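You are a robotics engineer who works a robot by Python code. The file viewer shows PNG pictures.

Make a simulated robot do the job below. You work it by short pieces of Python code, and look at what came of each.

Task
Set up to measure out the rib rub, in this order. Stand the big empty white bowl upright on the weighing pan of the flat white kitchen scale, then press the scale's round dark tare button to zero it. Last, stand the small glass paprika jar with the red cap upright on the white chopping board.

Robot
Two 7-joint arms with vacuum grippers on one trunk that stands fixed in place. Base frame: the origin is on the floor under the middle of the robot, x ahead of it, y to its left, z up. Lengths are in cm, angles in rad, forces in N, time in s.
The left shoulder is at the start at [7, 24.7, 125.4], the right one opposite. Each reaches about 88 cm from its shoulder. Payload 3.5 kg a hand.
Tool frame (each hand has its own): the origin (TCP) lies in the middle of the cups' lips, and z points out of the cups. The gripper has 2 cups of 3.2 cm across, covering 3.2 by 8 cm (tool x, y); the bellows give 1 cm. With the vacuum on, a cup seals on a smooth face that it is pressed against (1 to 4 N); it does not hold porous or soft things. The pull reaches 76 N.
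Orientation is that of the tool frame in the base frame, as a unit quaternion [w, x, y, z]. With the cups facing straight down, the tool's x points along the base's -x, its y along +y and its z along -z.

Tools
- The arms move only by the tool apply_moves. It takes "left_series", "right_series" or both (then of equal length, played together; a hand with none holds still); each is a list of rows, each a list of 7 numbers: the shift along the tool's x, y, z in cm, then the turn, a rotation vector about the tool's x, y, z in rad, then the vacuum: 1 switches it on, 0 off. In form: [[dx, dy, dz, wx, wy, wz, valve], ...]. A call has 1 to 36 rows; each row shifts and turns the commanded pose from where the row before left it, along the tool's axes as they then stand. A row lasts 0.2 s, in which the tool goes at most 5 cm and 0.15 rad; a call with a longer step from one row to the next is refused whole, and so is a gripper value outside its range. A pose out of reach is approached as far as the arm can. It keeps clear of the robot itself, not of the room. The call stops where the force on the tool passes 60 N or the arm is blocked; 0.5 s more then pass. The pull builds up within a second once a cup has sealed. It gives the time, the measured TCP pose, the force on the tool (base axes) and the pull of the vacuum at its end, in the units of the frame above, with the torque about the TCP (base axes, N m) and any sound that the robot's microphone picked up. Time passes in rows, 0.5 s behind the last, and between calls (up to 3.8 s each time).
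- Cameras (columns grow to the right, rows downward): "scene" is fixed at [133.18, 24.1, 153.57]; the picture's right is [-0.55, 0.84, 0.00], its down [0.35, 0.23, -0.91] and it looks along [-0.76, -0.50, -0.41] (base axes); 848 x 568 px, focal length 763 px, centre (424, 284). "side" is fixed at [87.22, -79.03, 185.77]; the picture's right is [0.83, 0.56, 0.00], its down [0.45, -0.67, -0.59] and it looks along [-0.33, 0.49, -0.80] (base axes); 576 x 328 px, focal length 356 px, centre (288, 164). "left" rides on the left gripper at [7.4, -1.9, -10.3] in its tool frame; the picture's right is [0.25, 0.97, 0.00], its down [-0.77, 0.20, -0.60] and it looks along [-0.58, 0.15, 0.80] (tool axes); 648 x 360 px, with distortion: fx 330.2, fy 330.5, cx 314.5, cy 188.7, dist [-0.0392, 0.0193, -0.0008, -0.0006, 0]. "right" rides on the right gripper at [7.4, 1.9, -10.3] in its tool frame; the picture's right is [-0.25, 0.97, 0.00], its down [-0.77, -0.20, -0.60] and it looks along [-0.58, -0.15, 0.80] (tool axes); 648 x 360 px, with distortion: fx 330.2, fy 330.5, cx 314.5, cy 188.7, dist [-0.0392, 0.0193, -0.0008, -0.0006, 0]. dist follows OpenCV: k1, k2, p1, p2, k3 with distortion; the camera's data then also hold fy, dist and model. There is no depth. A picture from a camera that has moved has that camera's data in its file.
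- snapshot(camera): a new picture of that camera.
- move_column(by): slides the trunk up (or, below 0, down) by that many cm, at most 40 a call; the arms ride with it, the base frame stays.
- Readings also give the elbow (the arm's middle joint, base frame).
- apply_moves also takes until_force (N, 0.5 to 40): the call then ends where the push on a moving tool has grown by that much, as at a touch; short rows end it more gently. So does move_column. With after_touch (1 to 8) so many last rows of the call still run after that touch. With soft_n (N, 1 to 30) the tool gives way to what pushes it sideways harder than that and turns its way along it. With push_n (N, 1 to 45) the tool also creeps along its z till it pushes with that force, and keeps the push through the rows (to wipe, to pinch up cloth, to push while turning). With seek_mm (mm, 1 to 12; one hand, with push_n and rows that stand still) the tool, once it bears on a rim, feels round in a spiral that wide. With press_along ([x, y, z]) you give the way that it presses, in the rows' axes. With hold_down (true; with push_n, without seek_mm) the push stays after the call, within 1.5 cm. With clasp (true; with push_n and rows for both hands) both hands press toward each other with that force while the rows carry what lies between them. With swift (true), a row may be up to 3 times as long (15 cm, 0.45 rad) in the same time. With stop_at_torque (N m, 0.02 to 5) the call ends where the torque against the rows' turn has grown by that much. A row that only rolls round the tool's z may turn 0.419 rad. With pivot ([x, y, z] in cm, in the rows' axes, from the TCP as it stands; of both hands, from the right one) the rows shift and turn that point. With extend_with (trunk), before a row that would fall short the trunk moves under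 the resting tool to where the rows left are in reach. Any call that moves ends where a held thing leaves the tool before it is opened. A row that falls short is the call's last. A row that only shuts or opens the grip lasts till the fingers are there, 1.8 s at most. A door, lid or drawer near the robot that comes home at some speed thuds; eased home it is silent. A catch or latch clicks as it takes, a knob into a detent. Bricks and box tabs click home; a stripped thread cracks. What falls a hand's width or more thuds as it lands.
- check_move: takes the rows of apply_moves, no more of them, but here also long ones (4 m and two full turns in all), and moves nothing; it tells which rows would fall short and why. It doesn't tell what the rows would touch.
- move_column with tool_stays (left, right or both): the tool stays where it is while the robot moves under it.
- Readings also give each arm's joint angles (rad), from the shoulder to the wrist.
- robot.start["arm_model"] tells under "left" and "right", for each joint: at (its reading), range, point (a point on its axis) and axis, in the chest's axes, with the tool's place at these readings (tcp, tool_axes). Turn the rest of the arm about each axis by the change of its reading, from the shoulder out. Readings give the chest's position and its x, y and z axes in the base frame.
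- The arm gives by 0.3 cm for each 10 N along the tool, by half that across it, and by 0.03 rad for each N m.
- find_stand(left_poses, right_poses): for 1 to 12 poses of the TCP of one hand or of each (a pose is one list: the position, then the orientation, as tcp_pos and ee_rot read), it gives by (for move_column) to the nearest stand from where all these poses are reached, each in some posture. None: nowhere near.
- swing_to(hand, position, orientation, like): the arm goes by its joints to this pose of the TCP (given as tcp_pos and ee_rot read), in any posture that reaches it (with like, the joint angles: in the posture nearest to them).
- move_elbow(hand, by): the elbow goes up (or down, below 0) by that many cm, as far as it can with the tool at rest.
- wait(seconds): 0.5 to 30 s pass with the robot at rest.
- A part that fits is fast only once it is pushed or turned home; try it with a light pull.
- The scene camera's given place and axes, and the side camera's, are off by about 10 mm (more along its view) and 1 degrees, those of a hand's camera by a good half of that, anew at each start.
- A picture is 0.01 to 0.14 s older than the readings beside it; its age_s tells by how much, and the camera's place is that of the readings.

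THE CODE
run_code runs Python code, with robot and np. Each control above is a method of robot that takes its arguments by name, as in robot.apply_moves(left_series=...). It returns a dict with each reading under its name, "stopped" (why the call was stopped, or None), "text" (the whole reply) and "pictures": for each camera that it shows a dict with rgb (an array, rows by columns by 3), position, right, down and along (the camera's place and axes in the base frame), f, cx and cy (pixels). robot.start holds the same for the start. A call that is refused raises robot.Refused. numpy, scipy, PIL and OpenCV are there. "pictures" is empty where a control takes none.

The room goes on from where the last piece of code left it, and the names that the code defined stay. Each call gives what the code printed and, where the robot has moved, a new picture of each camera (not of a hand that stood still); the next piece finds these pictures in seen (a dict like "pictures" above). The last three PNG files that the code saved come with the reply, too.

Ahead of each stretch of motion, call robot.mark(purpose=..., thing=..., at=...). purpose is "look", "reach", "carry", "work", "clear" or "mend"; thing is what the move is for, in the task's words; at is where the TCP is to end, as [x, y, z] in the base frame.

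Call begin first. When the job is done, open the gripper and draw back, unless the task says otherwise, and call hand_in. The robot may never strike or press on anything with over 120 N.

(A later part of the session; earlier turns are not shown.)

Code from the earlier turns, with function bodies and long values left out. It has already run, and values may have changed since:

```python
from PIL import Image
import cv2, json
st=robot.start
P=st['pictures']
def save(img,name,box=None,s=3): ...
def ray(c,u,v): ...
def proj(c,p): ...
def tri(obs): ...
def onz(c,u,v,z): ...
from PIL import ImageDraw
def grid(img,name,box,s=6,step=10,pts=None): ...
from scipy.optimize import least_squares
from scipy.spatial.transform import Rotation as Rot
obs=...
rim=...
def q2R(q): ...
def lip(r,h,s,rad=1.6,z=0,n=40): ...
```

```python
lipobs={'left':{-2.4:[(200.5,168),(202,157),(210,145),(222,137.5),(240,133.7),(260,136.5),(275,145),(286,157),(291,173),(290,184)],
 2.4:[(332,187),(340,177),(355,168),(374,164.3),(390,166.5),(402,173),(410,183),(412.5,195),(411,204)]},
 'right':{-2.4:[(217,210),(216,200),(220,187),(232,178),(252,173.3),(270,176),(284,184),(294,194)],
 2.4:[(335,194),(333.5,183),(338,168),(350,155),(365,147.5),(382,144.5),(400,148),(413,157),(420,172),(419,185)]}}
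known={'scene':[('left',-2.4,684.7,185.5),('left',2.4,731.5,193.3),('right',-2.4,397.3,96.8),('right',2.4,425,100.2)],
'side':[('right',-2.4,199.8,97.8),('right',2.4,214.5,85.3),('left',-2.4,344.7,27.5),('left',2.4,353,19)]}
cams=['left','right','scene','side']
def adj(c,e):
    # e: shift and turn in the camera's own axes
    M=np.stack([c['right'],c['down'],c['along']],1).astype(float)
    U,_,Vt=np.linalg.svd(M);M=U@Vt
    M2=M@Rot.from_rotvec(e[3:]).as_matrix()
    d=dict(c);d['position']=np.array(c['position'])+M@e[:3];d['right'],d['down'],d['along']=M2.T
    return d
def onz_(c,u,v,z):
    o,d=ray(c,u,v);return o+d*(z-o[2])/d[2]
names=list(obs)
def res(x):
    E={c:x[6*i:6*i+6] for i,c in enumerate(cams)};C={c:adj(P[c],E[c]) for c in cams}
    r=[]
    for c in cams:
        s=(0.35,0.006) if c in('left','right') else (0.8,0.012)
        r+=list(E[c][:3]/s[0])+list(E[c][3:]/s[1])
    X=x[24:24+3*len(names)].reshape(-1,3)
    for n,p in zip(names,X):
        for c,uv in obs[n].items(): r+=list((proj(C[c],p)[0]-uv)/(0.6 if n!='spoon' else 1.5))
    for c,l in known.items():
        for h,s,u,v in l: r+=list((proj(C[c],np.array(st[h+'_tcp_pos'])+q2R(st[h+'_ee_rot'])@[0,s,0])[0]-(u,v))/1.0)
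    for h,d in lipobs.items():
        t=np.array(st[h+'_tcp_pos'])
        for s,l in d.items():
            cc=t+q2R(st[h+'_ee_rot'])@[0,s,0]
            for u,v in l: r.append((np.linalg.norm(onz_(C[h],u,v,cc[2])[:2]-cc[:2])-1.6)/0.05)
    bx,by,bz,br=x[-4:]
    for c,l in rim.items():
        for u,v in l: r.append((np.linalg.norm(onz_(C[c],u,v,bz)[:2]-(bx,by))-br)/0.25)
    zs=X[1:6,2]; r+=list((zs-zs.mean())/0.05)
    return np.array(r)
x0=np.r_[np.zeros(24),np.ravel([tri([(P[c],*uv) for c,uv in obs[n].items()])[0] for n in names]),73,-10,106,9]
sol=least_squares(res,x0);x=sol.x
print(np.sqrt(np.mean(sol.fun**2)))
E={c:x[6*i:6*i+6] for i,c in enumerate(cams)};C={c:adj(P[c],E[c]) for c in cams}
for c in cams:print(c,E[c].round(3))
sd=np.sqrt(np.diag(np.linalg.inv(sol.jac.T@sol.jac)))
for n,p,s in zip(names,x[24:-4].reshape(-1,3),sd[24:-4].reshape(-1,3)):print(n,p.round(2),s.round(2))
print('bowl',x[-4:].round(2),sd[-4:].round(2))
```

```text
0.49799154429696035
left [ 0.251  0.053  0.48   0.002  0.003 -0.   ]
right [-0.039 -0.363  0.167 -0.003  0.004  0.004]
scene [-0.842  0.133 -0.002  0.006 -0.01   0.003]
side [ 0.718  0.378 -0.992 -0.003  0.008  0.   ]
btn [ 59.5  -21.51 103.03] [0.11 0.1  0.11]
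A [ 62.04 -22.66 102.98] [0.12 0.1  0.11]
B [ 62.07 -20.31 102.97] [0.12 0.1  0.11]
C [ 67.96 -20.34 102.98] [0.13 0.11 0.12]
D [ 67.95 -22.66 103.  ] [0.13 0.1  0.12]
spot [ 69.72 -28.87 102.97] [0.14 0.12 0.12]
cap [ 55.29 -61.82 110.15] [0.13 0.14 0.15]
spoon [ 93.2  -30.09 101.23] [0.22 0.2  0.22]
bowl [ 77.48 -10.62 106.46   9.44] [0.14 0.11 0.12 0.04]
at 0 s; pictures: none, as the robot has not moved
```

```python
def top(c,z,name,xr=(45,105),yr=(-70,15),s=14,pts=None):
    xs=np.arange(xr[1],xr[0],-1/s);ys=np.arange(yr[1],yr[0],-1/s)
    Y,X=np.meshgrid(ys,xs)
    uv=proj(c,np.stack([X.ravel(),Y.ravel(),0*X.ravel()+z],1)).reshape(*X.shape,2).astype(np.float32)
    im=Image.fromarray(cv2.remap(np.asarray(c['rgb']),uv[...,0],uv[...,1],cv2.INTER_CUBIC))
    d=ImageDraw.Draw(im)
    for xx in range(int(xr[0]//5*5),int(xr[1])+1,5):
        d.text((2,(xr[1]-xx)*s-5),str(xx),fill=(255,0,255))
        for yy in range(int(yr[0]//5*5),int(yr[1])+1,5):
            u,v=(yr[1]-yy)*s,(xr[1]-xx)*s;d.ellipse([u-1.5,v-1.5,u+1.5,v+1.5],fill=(0,120,255))
    for yy in range(int(yr[0]//5*5),int(yr[1])+1,5): d.text(((yr[1]-yy)*s-5,2),str(yy),fill=(255,0,255))
    if pts is not None:
        for p in pts:
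            u,v=(yr[1]-p[1])*s,(xr[1]-p[0])*s;d.ellipse([u-2,v-2,u+2,v+2],fill=(255,0,0))
    if name: im.save(name)
    return im
top(C['side'],103,'a.png');top(C['scene'],103,'b.png')
print('board corner',tri([(C['right'],317.5,116),(C['side'],253.5,200.5)]))
print('stain',tri([(C['left'],345,100),(C['scene'],708,464),(C['side'],364.5,98)]))
print('jar base', [onz(C['right'],199.5,159.5,z) for z in(99.5,100,100.5,101)])
for z in (101.2,101.5,102,102.5):
    print(z,[onz(C['left'],*uv,z) for uv in [(131,172),(187,188),(152,157),(166,203)]])
a=np.asarray(P['left']['rgb']).astype(float)[130:260,60:210]
a=np.clip((a-170)*5,0,255)
im=np.asarray(P['left']['rgb']).copy();im[130:260,60:210]=a
grid(im,'c.png',(60,130,210,260),7)
```

```text
board corner (array([ 52.84, -42.55, 100.41]), [0.02, 0.02])
stain (array([ 59.92,  11.39, 100.99]), [0.18, 0.25, 0.35])
jar base [array([ 55.61, -62.15,  99.5 ]), array([ 55.35, -61.87, 100.  ]), array([ 55.1, -61.6, 100.5]), array([ 54.85, -61.32, 101.  ])]
101.2 [array([ 77.38, -14.64, 101.2 ]), array([ 78.24,  -6.82, 101.2 ]), array([ 74.03, -11.65, 101.2 ]), array([ 81.98,  -9.85, 101.2 ])]
101.5 [array([ 77.13, -14.49, 101.5 ]), array([ 77.98,  -6.74, 101.5 ]), array([ 73.81, -11.53, 101.5 ]), array([ 81.69,  -9.74, 101.5 ])]
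102 [array([ 76.71, -14.25, 102.  ]), array([ 77.56,  -6.6 , 102.  ]), array([ 73.44, -11.32, 102.  ]), array([ 81.22,  -9.56, 102.  ])]
102.5 [array([ 76.3 , -14.01, 102.5 ]), array([ 77.13,  -6.46, 102.5 ]), array([ 73.07, -11.12, 102.5 ]), array([ 80.74,  -9.38, 102.5 ])]
at 0 s; pictures: a.png, b.png, c.png
```

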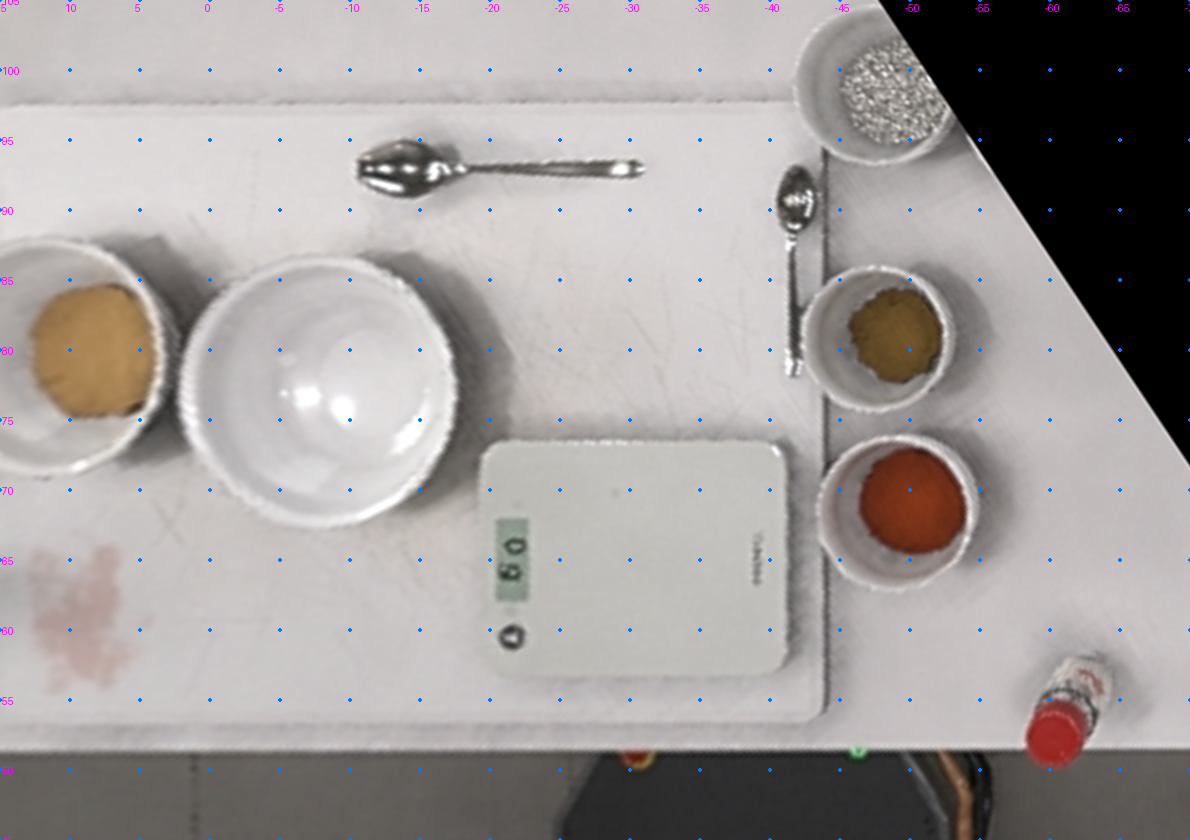

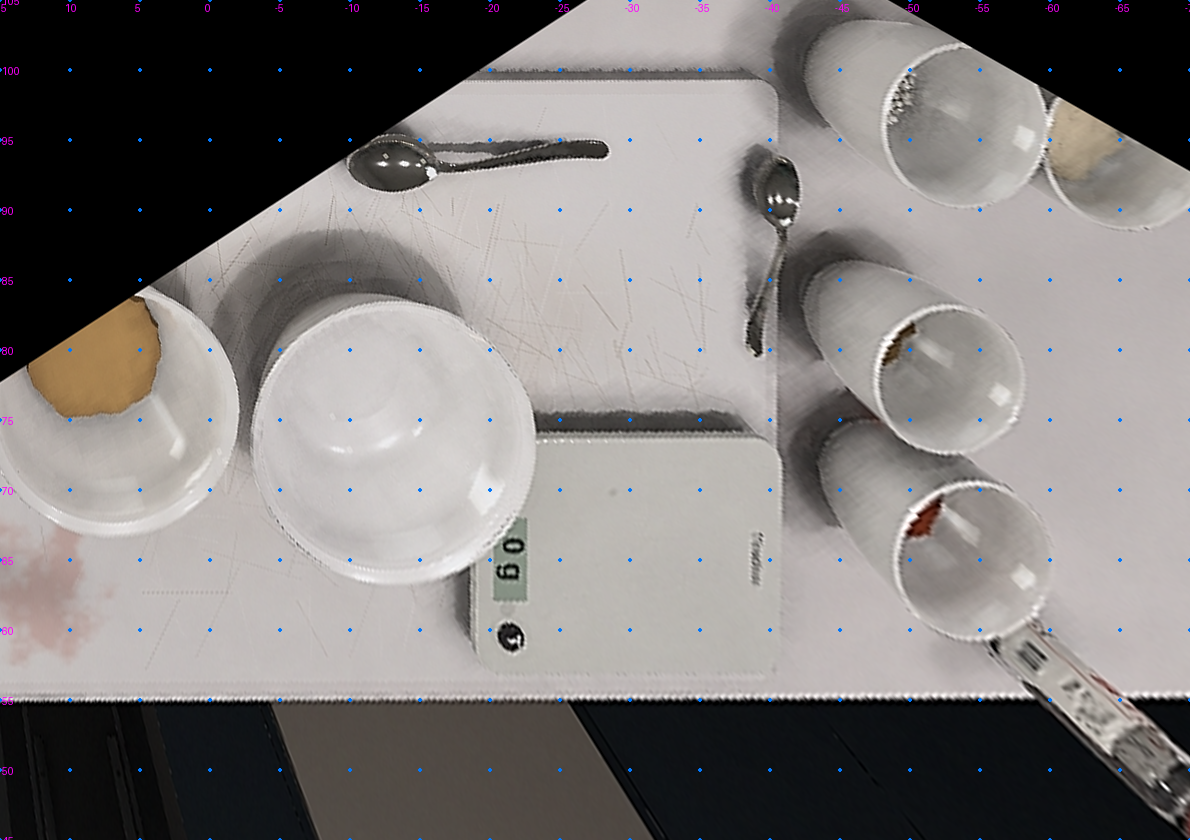

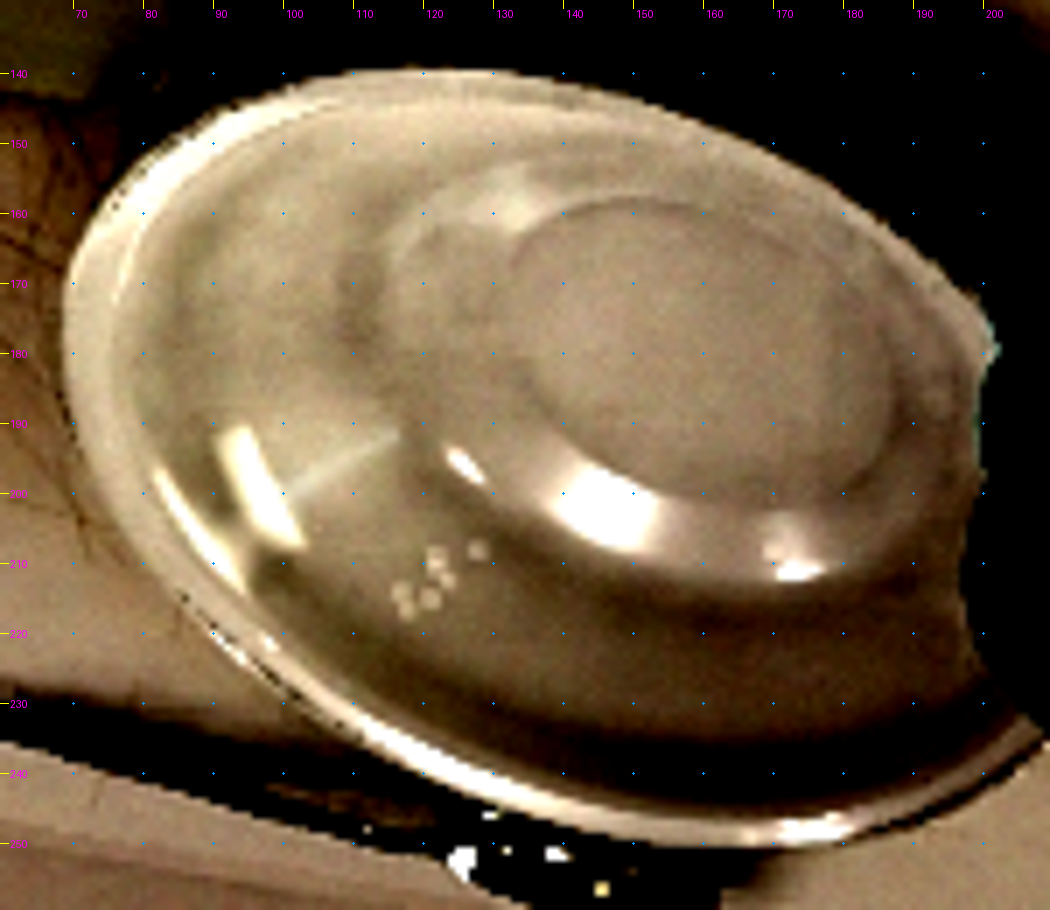

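```python
def R2q(R):
    q=Rot.from_matrix(R).as_quat();return [float(q[3]),float(q[0]),float(q[1]),float(q[2])]
D=np.diag([-1.,1,-1])
def ori(yaw=0,tilt=0,tdir=None):
    # yaw about base z; tilt: tool z leans toward the heading tdir
    if tdir is None: tdir=yaw
    ax=np.array([np.sin(tdir),-np.cos(tdir),0])
    return Rot.from_rotvec(ax*tilt).as_matrix()@Rot.from_rotvec([0,0,yaw]).as_matrix()@D
print(ori(0,0.2)[:,2])
for t in (0,0.05,0.1,0.15,0.2,0.25,0.3):
    try:
        r=robot.find_stand(right_poses=[[77.48,-10.62,101.3]+R2q(ori(0.2,t))])
        print(t,r['text'])
    except Exception as e: print(t,e)
def rowto(p0,R0,p1,R1,v):
    return list(map(float,R0.T@(np.array(p1)-p0)))+list(map(float,Rot.from_matrix(R0.T@R1).as_rotvec()))+[v]
p0=np.array(st['right_tcp_pos']);R0=q2R(st['right_ee_rot'])
for t in (0,0.1,0.15,0.2):
    print(t,robot.check_move(right_series=[rowto(p0,R0,[77.48,-10.62,101.3],ori(0.2,t),0)])['text'])
grid(P['left']['rgb'],'a.png',(20,5,75,60),14)
grid(P['scene']['rgb'],'b.png',(430,350,480,385),16)
```

```text
[ 0.19866933  0.         -0.98006658]
0 by: None
0.05 by: None
0.1 by: None
0.15 by: None
0.2 by: None
0.25 by: None
0.3 by: None
0 right hand would fall short: row 1 (row 1: the arm is stretched; short by 3.5 cm and 0.017 rad; no clear posture reaches the last pose from here; it does with the tool turned by [0.105, -0.506, 0.0] rad about the base axes; with extend_with the robot looks for a place from which the rows are in reach)
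0.1 right hand would fall short: row 1 (row 1: the arm is stretched; short by 1.1 cm and 0.0 rad; no clear posture reaches the last pose from here; it does with the tool turned by [0.436, -0.297, 0.035] rad about the base axes; with extend_with the robot looks for a place from which the rows are in reach)
0.15 every row is in reach
0.2 every row is in reach
at 0 s; pictures: scene, side, a.png, b.png
```

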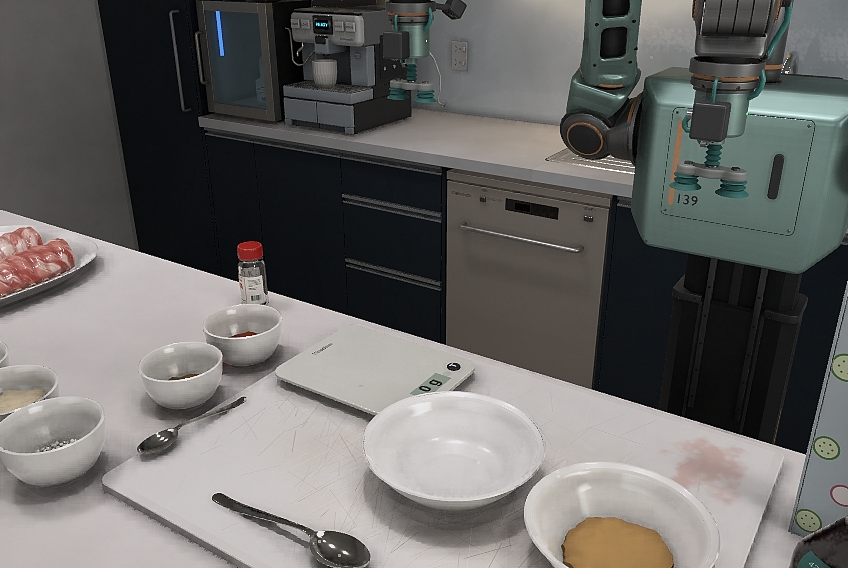

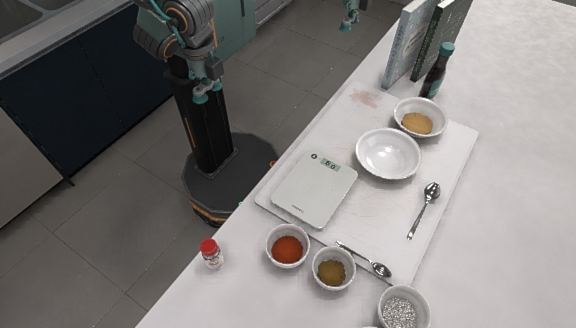

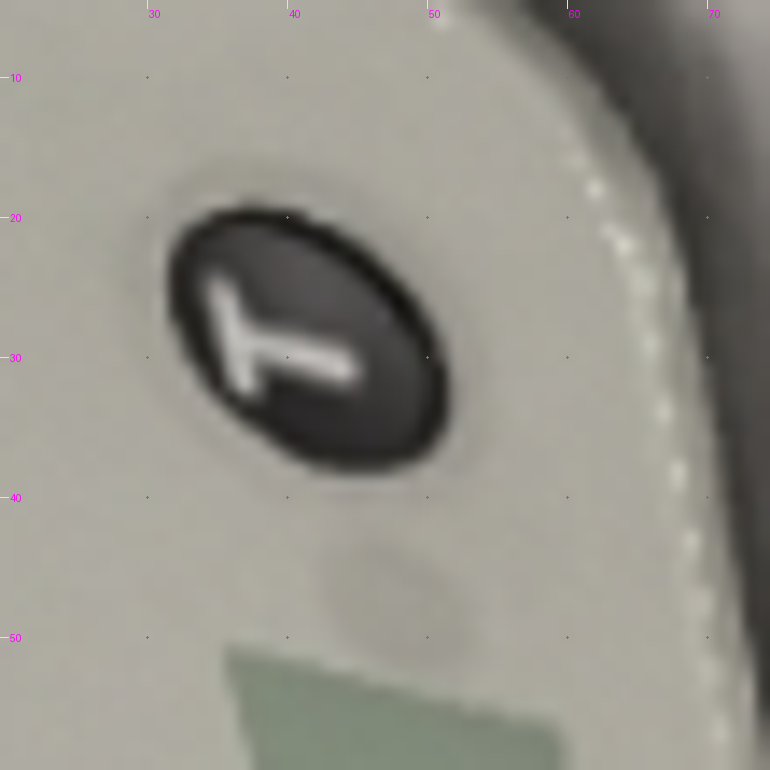

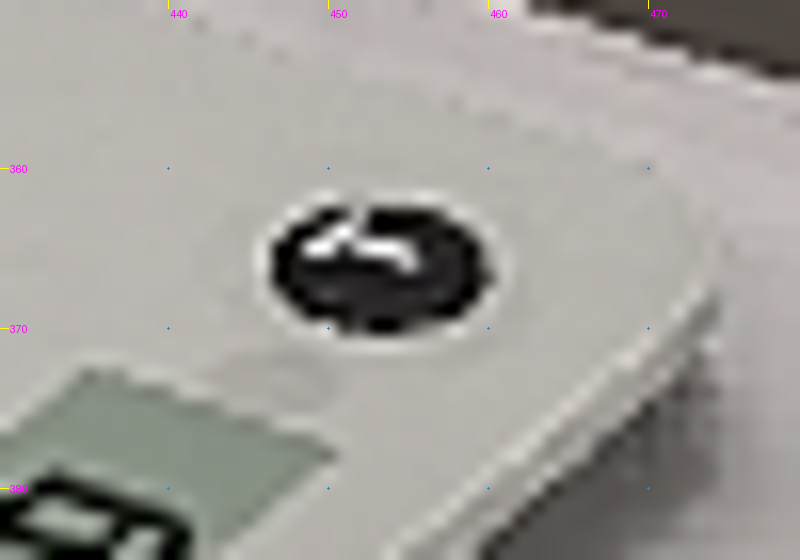

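```python
from scipy.spatial.transform import Slerp
from scipy.interpolate import CubicSpline, PchipInterpolator
last=st
def pose(h,r=None):
    r=r or last
    return np.array(r[h+'_tcp_pos'],float),q2R(r[h+'_ee_rot'])
def path(p0,R0,wps,v,vmax=4.0,wmax=0.12,n=None,ease=True):
    # smooth path through the waypoints (position, rotation)
    ps=np.array([p0]+[w[0] for w in wps],float);Rs=Rot.from_matrix([R0]+[w[1] for w in wps])
    d=np.maximum(np.linalg.norm(np.diff(ps,axis=0),axis=1)/vmax,(Rs[:-1].inv()*Rs[1:]).magnitude()/wmax)
    s=np.r_[0,np.cumsum(np.maximum(d,1e-3))]
    f=PchipInterpolator(s,ps);sl=Slerp(s,Rs)
    if n is None: n=max(2,int(np.ceil(s[-1]*(1.35 if ease else 1))))
    while True:
        t=np.linspace(0,1,n+1)
        if ease:
            tt=np.linspace(0,1,401);w=np.minimum(1,np.minimum(tt,1-tt)/0.25+0.1);cw=np.r_[0,np.cumsum((w[1:]+w[:-1])/2)];t=np.interp(t,tt,cw/cw[-1])
        u=np.clip(t*s[-1],0,s[-1]);pp=f(u);RR=sl(u).as_matrix()
        rows=[rowto(pp[i],RR[i],pp[i+1],RR[i+1],v) for i in range(n)]
        a=np.array(rows)
        if np.linalg.norm(a[:,:3],axis=1).max()<4.9 and np.linalg.norm(a[:,3:6],axis=1).max()<0.145: return rows
        n+=1
bowl=np.array([77.48,-10.62,101.5])
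for t in (0.13,0.14,0.15,0.16,0.17):
    Rg=ori(0.2,t)
    g=bowl+[-0.2,-0.04,-0.8]
    rows=path(*pose('right'),[([62,-22,121],ori(0.12,t*0.8)),(g+[-1.2,-0.25,10],Rg),(g+[0,0,3],Rg)],0)+[rowto(g+[0,0,3],Rg,g,Rg,0)]
    print(t,len(rows),robot.check_move(right_series=rows)['text'])
```

```text
0.13 21 every row is in reach
0.14 21 every row is in reach
0.15 21 every row is in reach
0.16 21 every row is in reach
0.17 21 every row is in reach
at 0 s; pictures: scene, side
```

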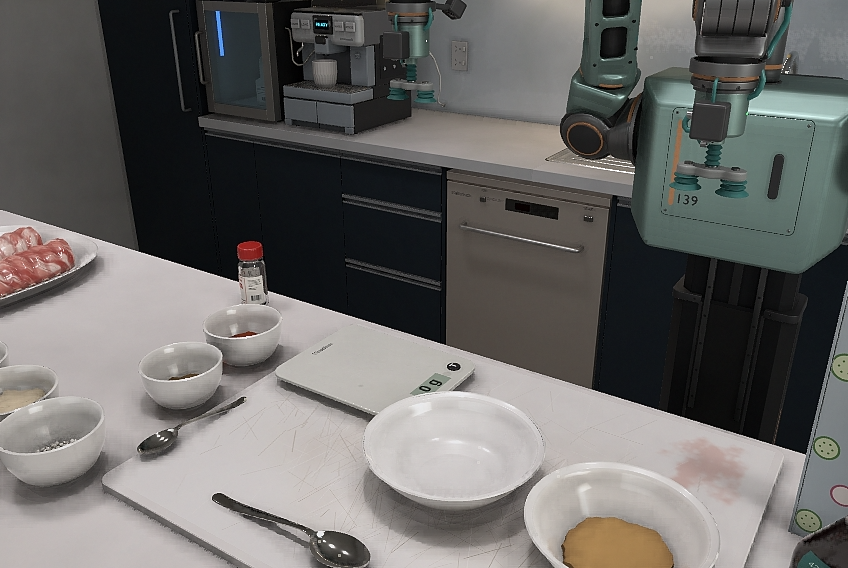

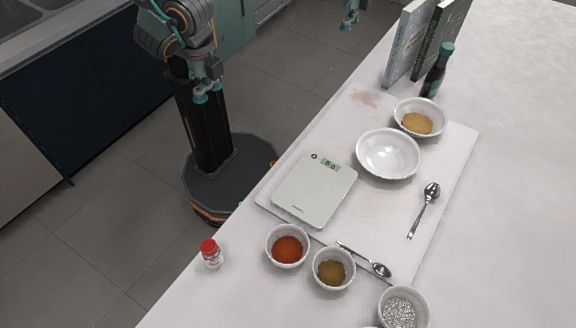

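```python
def show(r):
    global last
    last=r;print(r['text'])
Rg=ori(0.2,0.16);g=bowl+[-0.15,-0.03,0]
rows=path(*pose('right'),[([62,-22,121],ori(0.12,0.12)),(g+[-1.3,-0.27,9.5],Rg),(g+[-0.1,0,2.5],Rg)],0)
robot.mark(purpose='reach',thing='big empty white bowl',at=g.tolist())
show(robot.apply_moves(right_series=rows))
```

```text
time_s: 4.4
left_tcp_pos: [52.8, 5.52, 129.62]
left_ee_rot: [0.001, -0.001, 1.0, 0.0]
left_force: [0.2, 0.2, 0.4]
left_ft_torque: [-0.01, 0.01, -0.03]
left_pull: 0.1
left_joint angles: [2.592, -0.021, 0.801, 1.396, 1.018, -1.131, -0.244]
left_elbow: [27.2, 21.89, 154.94]
right_tcp_pos: [77.17, -10.72, 104.07]
right_ee_rot: [0.081, -0.098, 0.992, 0.007]
right_force: [0.2, 0.1, -0.8]
right_ft_torque: [-0.02, -0.01, 0.0]
right_pull: 0.0
right_joint angles: [1.705, -0.178, -0.152, 0.347, -0.443, -1.155, 0.394]
right_elbow: [42.08, -18.73, 126.98]
right joints allow a turn about the tool's z of: [3.491, -3.316]
trunk travel left (down, up): [-75.0, 9.0]
chest position: [0.06, -0.05, 125.5]
chest axes: [[1.0, 0.0, -0.0003], [0.0, 1.0, 0.0001], [0.0003, -0.0001, 1.0]]
at 4 s; pictures: scene, right, side
```

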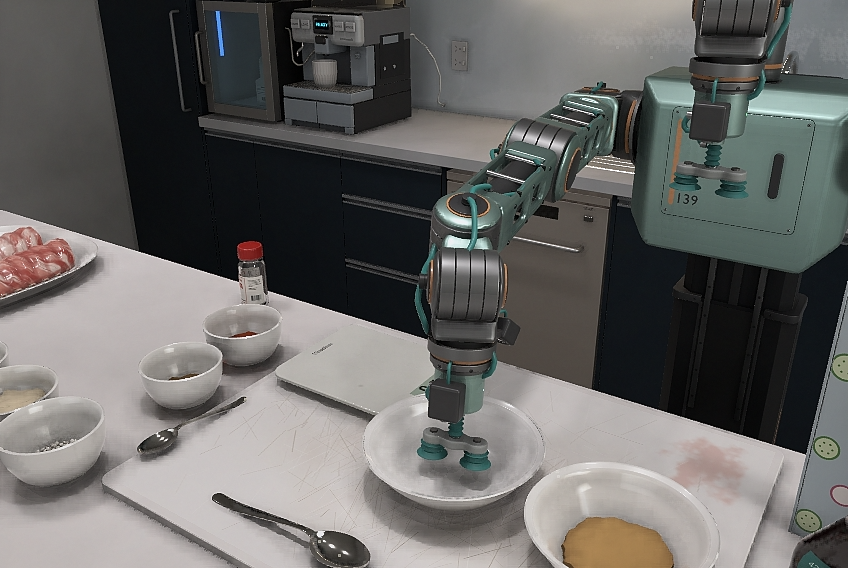

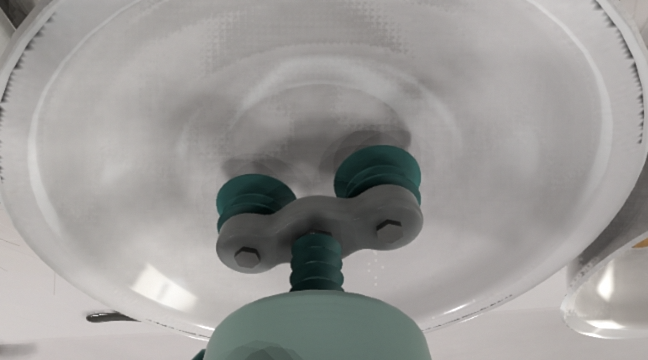

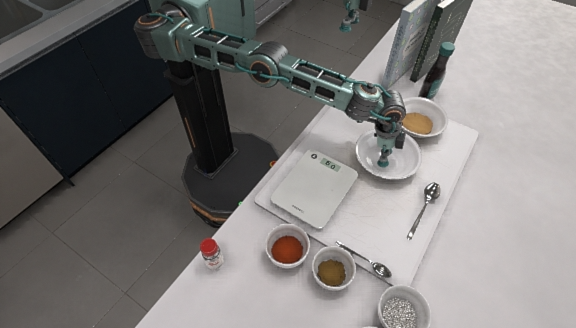

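```python
def cam(n,src=None): return adj((src or seen)[n],E[n])
def circ(c,r,n=60):
    t=np.linspace(0,2*np.pi,n,endpoint=False);return np.array(c)+np.stack([r*np.cos(t),r*np.sin(t),0*t],1)
c=cam('right');pic_above=dict(seen)
grid(c['rgb'],'a.png',(0,0,648,360),2,step=40,pts=np.vstack([proj(c,circ([77.48,-10.62,106.46],9.44,90)),proj(c,circ(bowl,3.9))]))
c=cam('scene')
grid(c['rgb'],'b.png',(350,380,560,520),5,pts=np.vstack([proj(c,lip(last,'right',s)) for s in(-2.4,2.4)]))
```

```text
at 4 s; pictures: a.png, b.png
```

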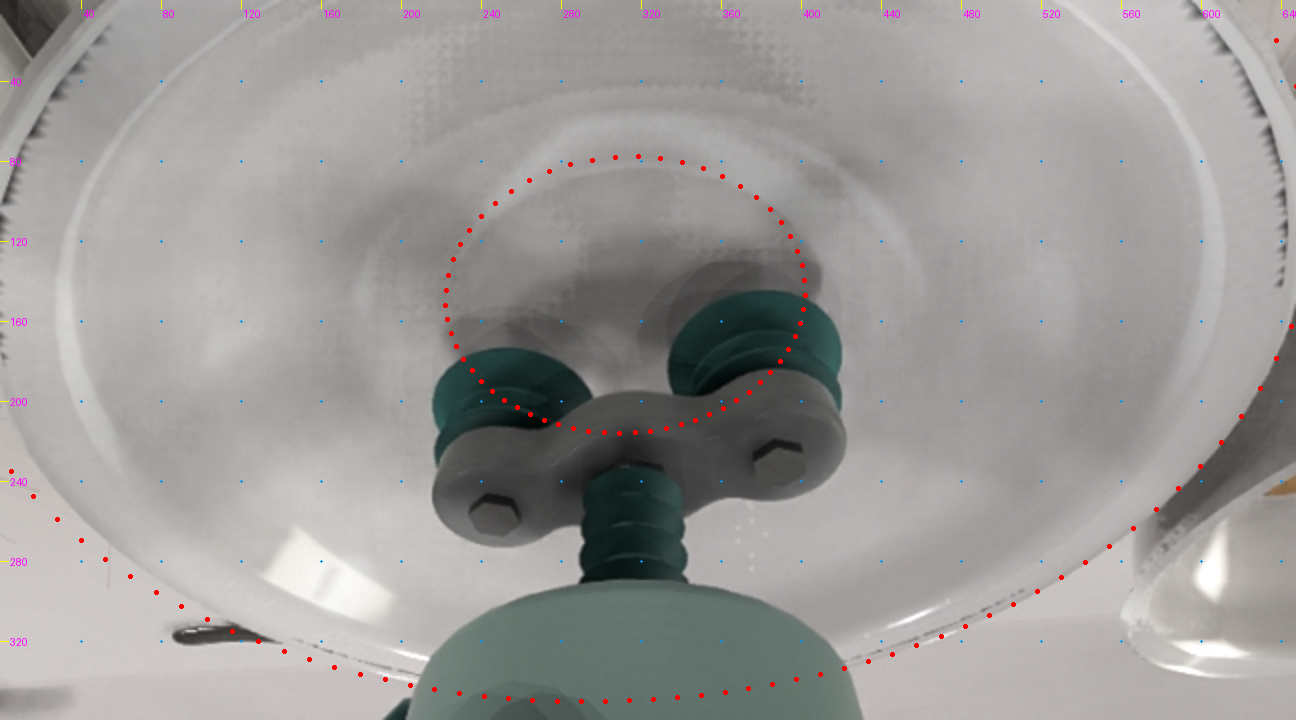

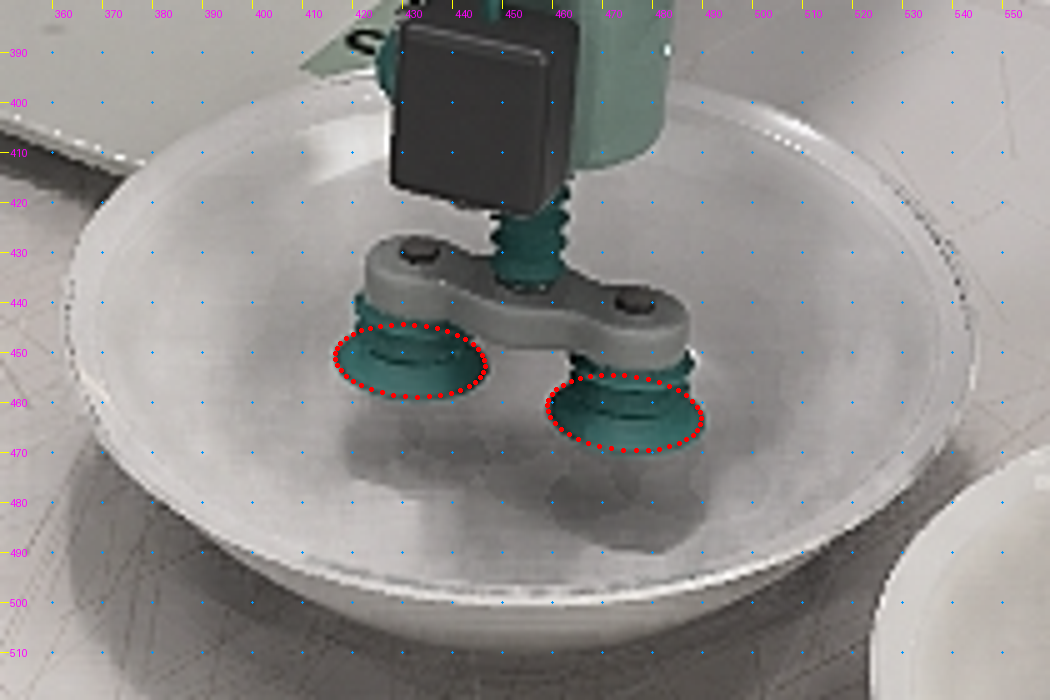

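```python
p,R=pose('right')
tgt=np.array([77.35,-10.58,100.5]);n=8
step=R.T@((tgt-p)/n)
robot.mark(purpose='reach',thing='big empty white bowl',at=[77.35,-10.6,101.2])
show(robot.apply_moves(right_series=[list(map(float,step))+[0,0,0,1]]*n,until_force=6))
```

```text
time_s: 6.5
left_tcp_pos: [52.79, 5.53, 129.62]
left_ee_rot: [0.001, -0.001, 1.0, 0.0]
left_force: [0.2, -0.2, -0.4]
left_ft_torque: [-0.02, 0.0, 0.04]
left_pull: 0.0
left_joint angles: [2.599, -0.028, 0.792, 1.388, 1.019, -1.145, -0.251]
left_elbow: [27.63, 21.47, 154.56]
right_tcp_pos: [77.23, -10.34, 101.69]
right_ee_rot: [0.077, -0.098, 0.992, 0.005]
right_force: [-0.6, -0.4, -0.4]
right_ft_torque: [-0.05, 0.23, -0.02]
right_pull: 75.1
right_joint angles: [1.651, -0.182, -0.113, 0.297, -0.332, -1.176, 0.302]
right_elbow: [42.38, -18.56, 124.71]
right joints allow a turn about the tool's z of: [3.316, -3.316]
trunk travel left (down, up): [-74.7, 9.3]
chest position: [0.01, 0.0, 125.19]
chest axes: [[1.0, 0.0, -0.0003], [0.0, 1.0, 0.0], [0.0003, 0.0, 1.0]]
stopped in row 8 (right hand): the force on the tool changed by as much as was asked; the commanded pose now lies on the row's line, as far along as the tool got
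at 6 s; pictures: scene, right, side
```

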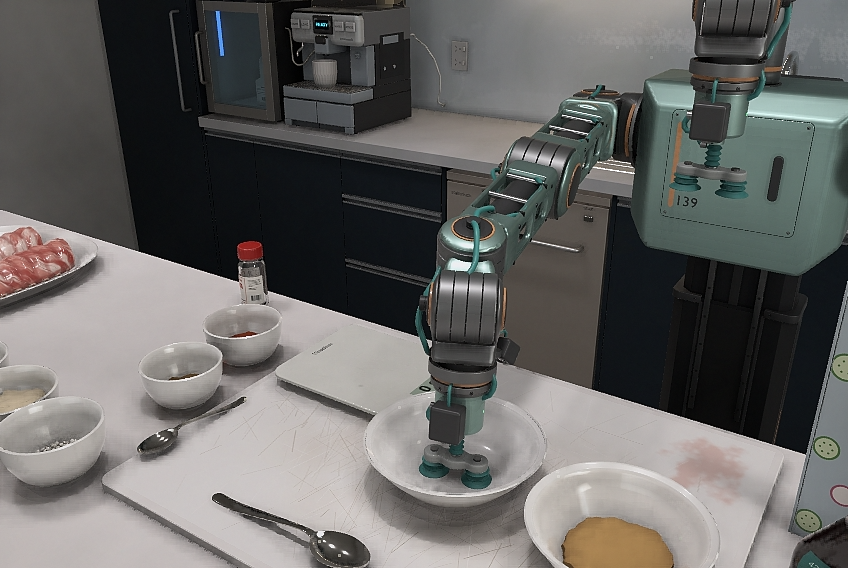

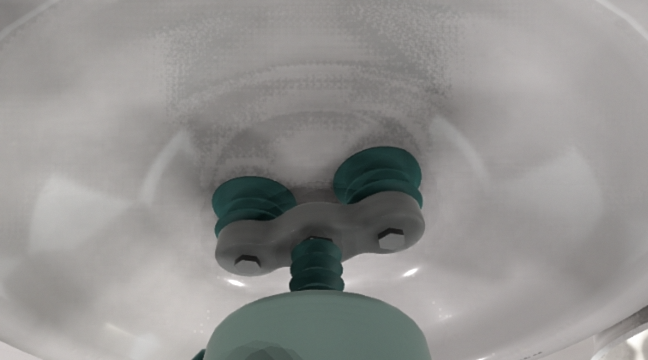

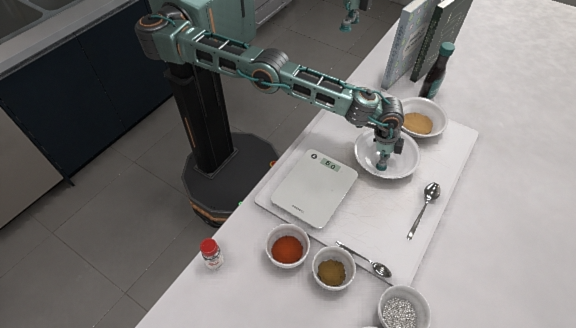

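```python
p,R=pose('right')
pan=np.array([65.1,-32.3,103.6])
wps=[(p+[-0.5,-0.6,3.5],ori(0.19,0.14)),([73.5,-18,108.2],ori(0.13,0.08)),([66.5,-30,108],ori(0.02,0.01)),(pan+[0,0,2.2],ori(0,0))]
rows=path(p,R,wps,1,vmax=2.6)
print(len(rows),robot.check_move(right_series=rows)['text'])
robot.mark(purpose='carry',thing='big empty white bowl',at=pan.tolist())
show(robot.apply_moves(right_series=rows))
```

```text
16 every row is in reach
time_s: 10.1
left_tcp_pos: [52.8, 5.51, 129.62]
left_ee_rot: [0.001, -0.001, 1.0, 0.0]
left_force: [0.1, -0.7, 0.2]
left_ft_torque: [0.01, -0.02, 0.0]
left_pull: 0.0
left_joint angles: [2.602, -0.03, 0.791, 1.382, 1.019, -1.152, -0.255]
left_elbow: [27.03, 21.37, 154.53]
right_tcp_pos: [65.4, -32.67, 105.6]
right_ee_rot: [0.001, -0.003, 1.0, 0.001]
right_force: [-0.3, 0.2, -3.1]
right_ft_torque: [-0.01, 0.22, -0.04]
right_pull: 74.9
right_joint angles: [2.122, -0.049, -0.469, 1.239, -0.651, -0.826, 0.284]
right_elbow: [38.96, -24.34, 141.46]
right joints allow a turn about the tool's z of: [4.014, -3.84]
trunk travel left (down, up): [-74.7, 9.3]
chest position: [-0.01, 0.0, 124.98]
chest axes: [[1.0, 0.0, -0.0004], [0.0, 1.0, 0.0001], [0.0004, -0.0001, 1.0]]
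at 10 s; pictures: scene, right, side
```

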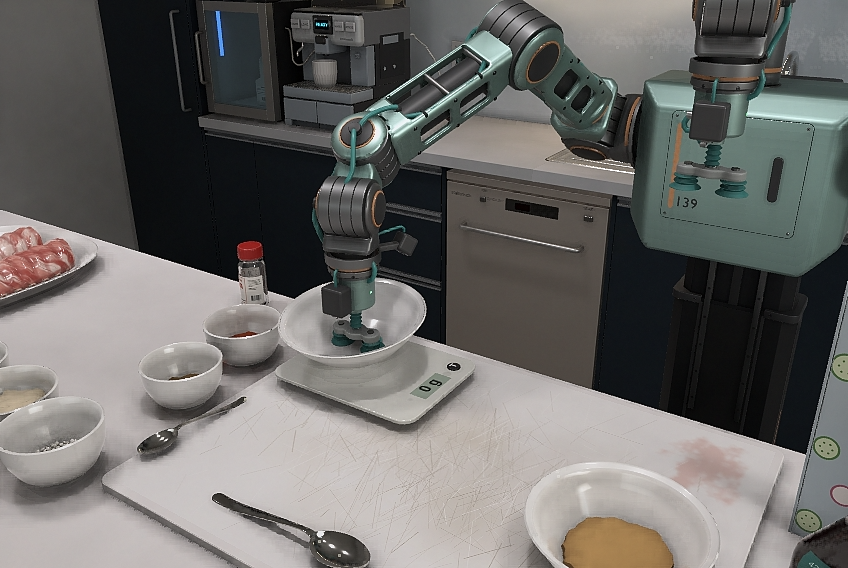

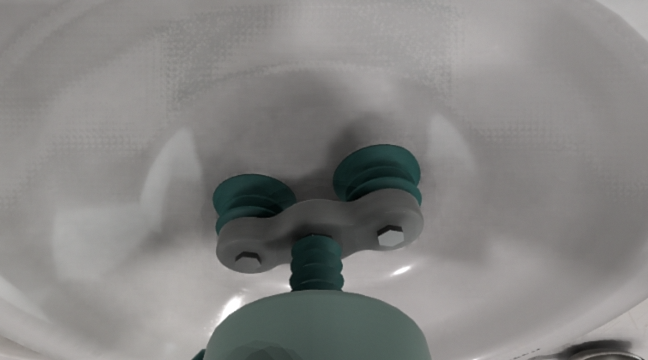

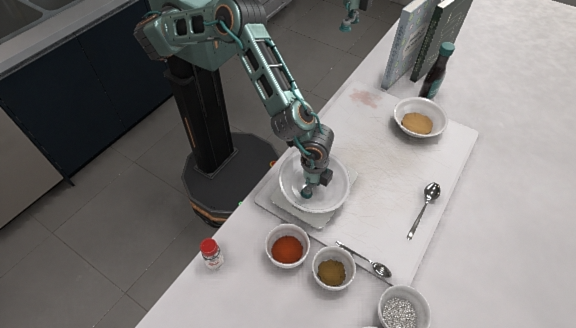

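```python
p,R=pose('right')
c=cam('scene');grid(c['rgb'],'a.png',(265,265,485,430),6,pts=proj(c,circ(p+[0.2,0,4.9],9.44)))
c=cam('side');grid(c['rgb'],'b.png',(260,135,370,235),9,pts=proj(c,circ(p+[0.2,0,4.9],9.44)))
```

```text
at 10 s; pictures: a.png, b.png
```

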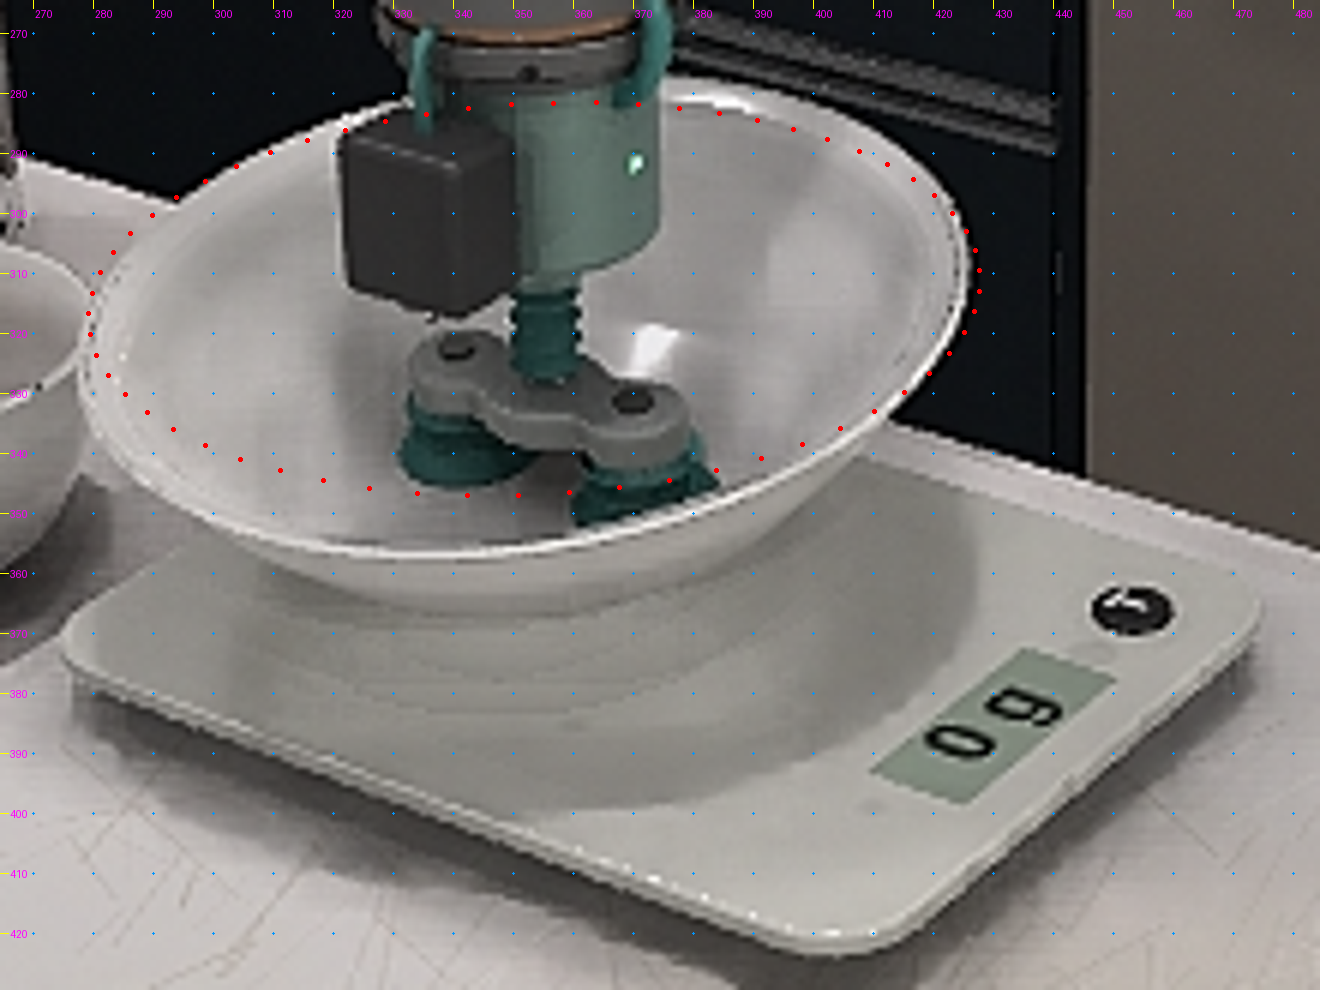

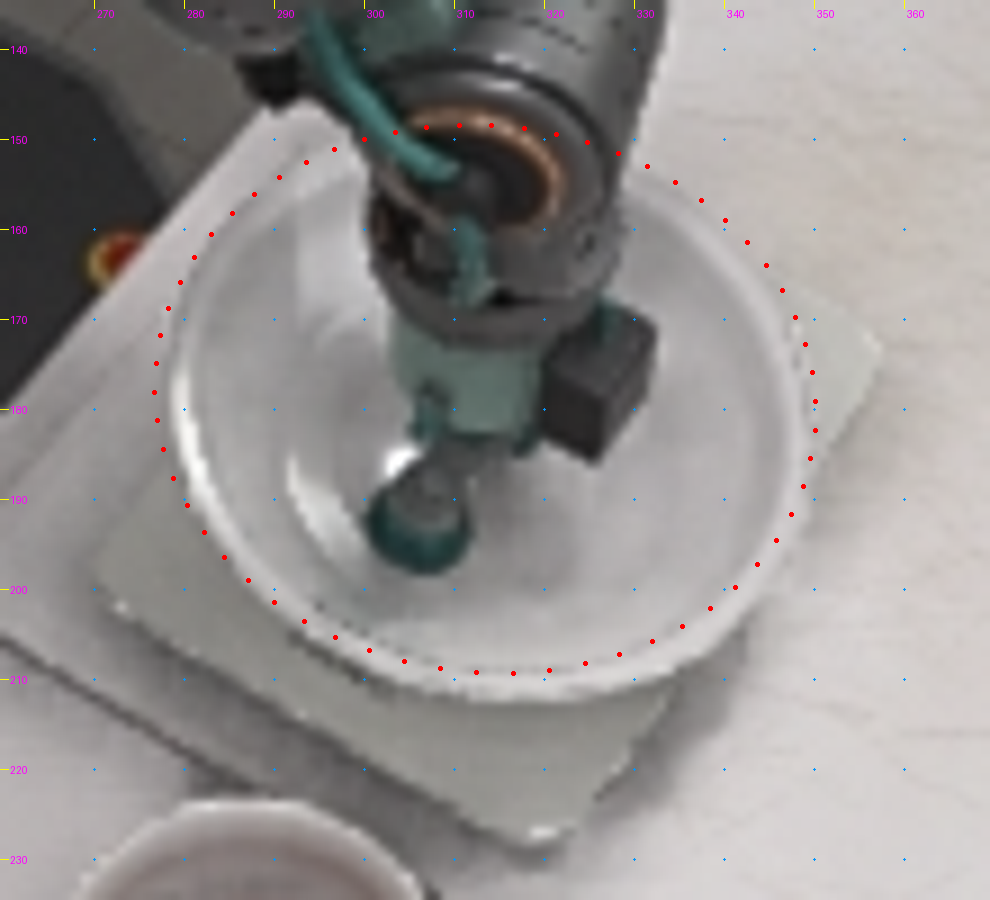

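```python
rim2={'scene':[(277.5,326),(281,312),(294,298.5),(310,289),(330,281),(380,277.5),(400,281),(415,289),(424,299),(426.5,310),(423,322),(412,334),(395,344),(375,352),(355,356.5),(335,358),(315,356),(297,350),(283,339)],
'side':[(278.5,177),(280,167),(286,159),(294,153.5),(330,155),(338,161),(345,170),(349,180),(349,191),(343,203),(333,210),(320,212.7),(306,211),(294,205),(285,196),(280,186)]}
def fitrim(rimd,cs,x0):
    def f(x):
        n=np.array([x[3],x[4],1.]);n/=np.linalg.norm(n);r=[]
        for k,l in rimd.items():
            for u,v in l:
                o,d=ray(cs[k],u,v);q=o+d*((x[:3]-o)@n)/(d@n);r.append(np.linalg.norm(q-x[:3])-9.44)
        return r
    s=least_squares(f,x0);return s.x,np.sqrt(np.mean(s.fun**2))
xx,e=fitrim(rim2,{k:cam(k) for k in rim2},np.r_[p+[0.5,0,4.9],0.1,0]);print(xx.round(3),e)
print(fitrim({k:rim[k] for k in rim2},C,np.r_[77,-10,106,0,0.]))
nb=np.array([xx[3],xx[4],1]);nb/=np.linalg.norm(nb)
print('floor centre',xx[:3]-nb*4.96,'tcp',p)
```

```text
[ 6.59370e+01 -3.29060e+01  1.10211e+02  1.37000e-01  1.10000e-02] 0.19024590835176308
(array([ 7.75432913e+01, -1.06393014e+01,  1.06508122e+02,  2.44617505e-03,
       -1.93341394e-03]), np.float64(0.17221485188513647))
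floor centre [ 65.26514792 -32.95821029 105.29687817] tcp [ 65.4  -32.67 105.6 ]
at 10 s; pictures: none, as the robot has not moved
```

```python
ax=np.cross(nb,[0,0,1]);Rl=Rot.from_rotvec(ax/np.linalg.norm(ax)*np.arcsin(np.linalg.norm(ax))).as_matrix()@R
a=np.array([65.2,-32.05,104.5])
rows=path(p,R,[(a,Rl)],1,n=4,ease=False)
rows+=[list(map(float,Rl.T@[0,0,-0.3]))+[0,0,0,1]]*6
robot.mark(purpose='carry',thing='big empty white bowl',at=[65.2,-32.05,103.7])
show(robot.apply_moves(right_series=rows,until_force=4))
```

```text
time_s: 12.4
left_tcp_pos: [52.78, 5.53, 129.62]
left_ee_rot: [0.001, -0.001, 1.0, 0.0]
left_force: [0.1, 0.1, 0.3]
left_ft_torque: [-0.04, 0.01, -0.05]
left_pull: 0.0
left_joint angles: [2.602, -0.03, 0.791, 1.382, 1.019, -1.152, -0.255]
left_elbow: [27.03, 21.37, 154.53]
right_tcp_pos: [65.28, -31.8, 103.6]
right_ee_rot: [0.071, -0.004, 0.997, 0.005]
right_force: [-0.9, -0.5, -2.0]
right_ft_torque: [-0.03, 0.2, 0.01]
right_pull: 75.8
right_joint angles: [2.142, -0.112, -0.497, 1.4, -0.613, -0.571, 0.227]
right_elbow: [38.73, -22.61, 141.76]
right joints allow a turn about the tool's z of: [3.84, -3.665]
trunk travel left (down, up): [-74.5, 9.5]
chest position: [-0.03, 0.01, 124.98]
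chest axes: [[1.0, 0.0, -0.0002], [0.0, 1.0, 0.0], [0.0002, 0.0, 1.0]]
stopped in row 9 (right hand): the force on the tool changed by as much as was asked; the commanded pose now lies on the row's line, as far along as the tool got
at 12 s; pictures: scene, right, side
```

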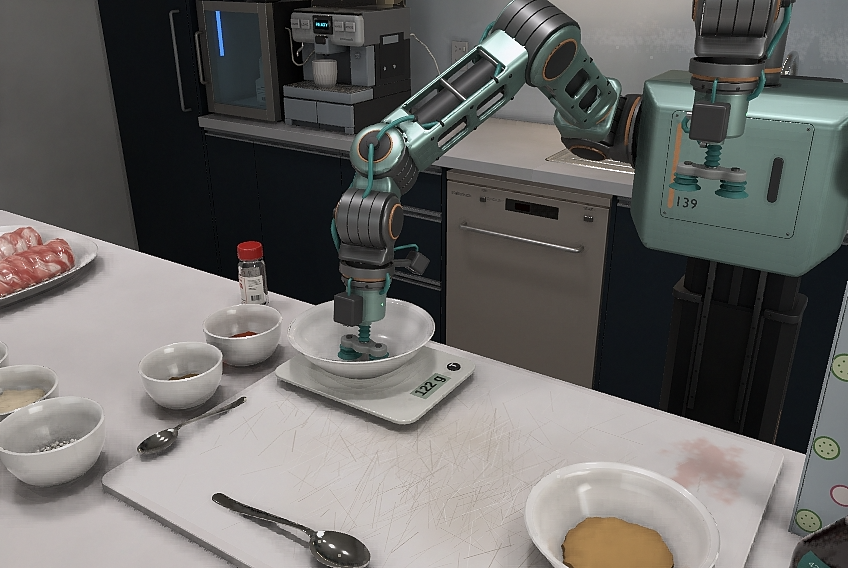

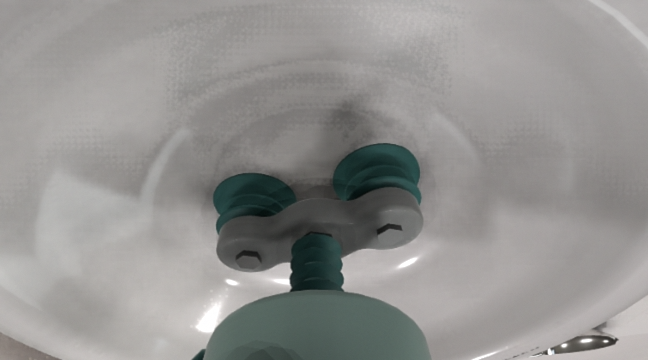

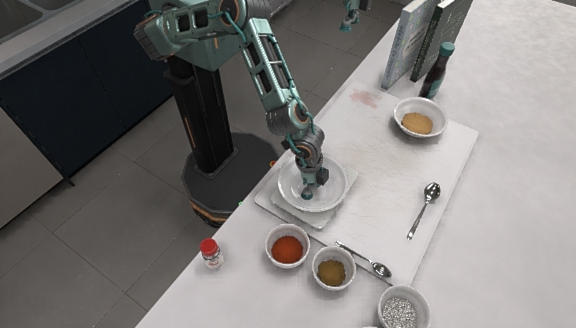

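```python
robot.mark(purpose='clear',thing='big empty white bowl',at=last['right_tcp_pos'] if isinstance(last['right_tcp_pos'],list) else list(map(float,last['right_tcp_pos'])))
r=robot.apply_moves(right_series=[[0,0,0,0,0,0,0]]*2);last=r
print(r['right_pull'],r['right_force'],r['right_tcp_pos'])
if r['right_pull']<2:
    p,R=pose('right')
    btn=np.array([59.5,-21.51,103.2])
    Rb=ori(0.15,0.15,0.15+np.pi/2);edge=np.array([0,-3.85,0])
    tb=btn-Rb@edge;print('tb',tb)
    wps=[(p+[-0.3,0.3,4.5],ori(0.02,0.11)),([63.6,-28,111.2],ori(0.06,0.07,0.6)),([60,-20.3,111.3],Rb),(tb+[-0.1,0.2,5],Rb),(tb+[0,0,1.8],Rb)]
    rows=path(p,R,wps,0,vmax=3.0)
    ck=robot.check_move(right_series=rows)['text'];print(len(rows),ck)
    if ck.startswith('every'):
        robot.mark(purpose='reach',thing='tare button',at=(tb+[0,0,1.8]).tolist())
        show(robot.apply_moves(right_series=rows))
```

```text
0.2 [0.1, 0.5, 1.1] [65.29, -31.8, 103.6]
tb [ 58.9311236  -17.74597726 103.77533681]
12 every row is in reach
time_s: 16.3
left_tcp_pos: [52.78, 5.54, 129.63]
left_ee_rot: [0.001, -0.001, 1.0, 0.0]
left_force: [0.7, 0.2, -0.4]
left_ft_torque: [-0.02, 0.03, 0.0]
left_pull: 0.0
left_joint angles: [2.602, -0.03, 0.791, 1.382, 1.019, -1.152, -0.255]
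left_elbow: [27.03, 21.37, 154.53]
right_tcp_pos: [58.83, -17.64, 105.6]
right_ee_rot: [-0.007, -0.074, 0.994, 0.075]
right_force: [0.5, 0.3, -0.1]
right_ft_torque: [-0.01, 0.0, 0.01]
right_pull: 0.0
right_joint angles: [2.293, -0.23, -0.272, 1.571, -0.663, -0.668, 0.276]
right_elbow: [35.53, -17.23, 145.66]
right joints allow a turn about the tool's z of: [3.665, -1.047]
trunk travel left (down, up): [-74.5, 9.5]
chest position: [-0.03, 0.03, 124.97]
chest axes: [[1.0, 0.0, -0.0002], [0.0, 1.0, -0.0002], [0.0002, 0.0002, 1.0]]
at 16 s; pictures: scene, right, side
```

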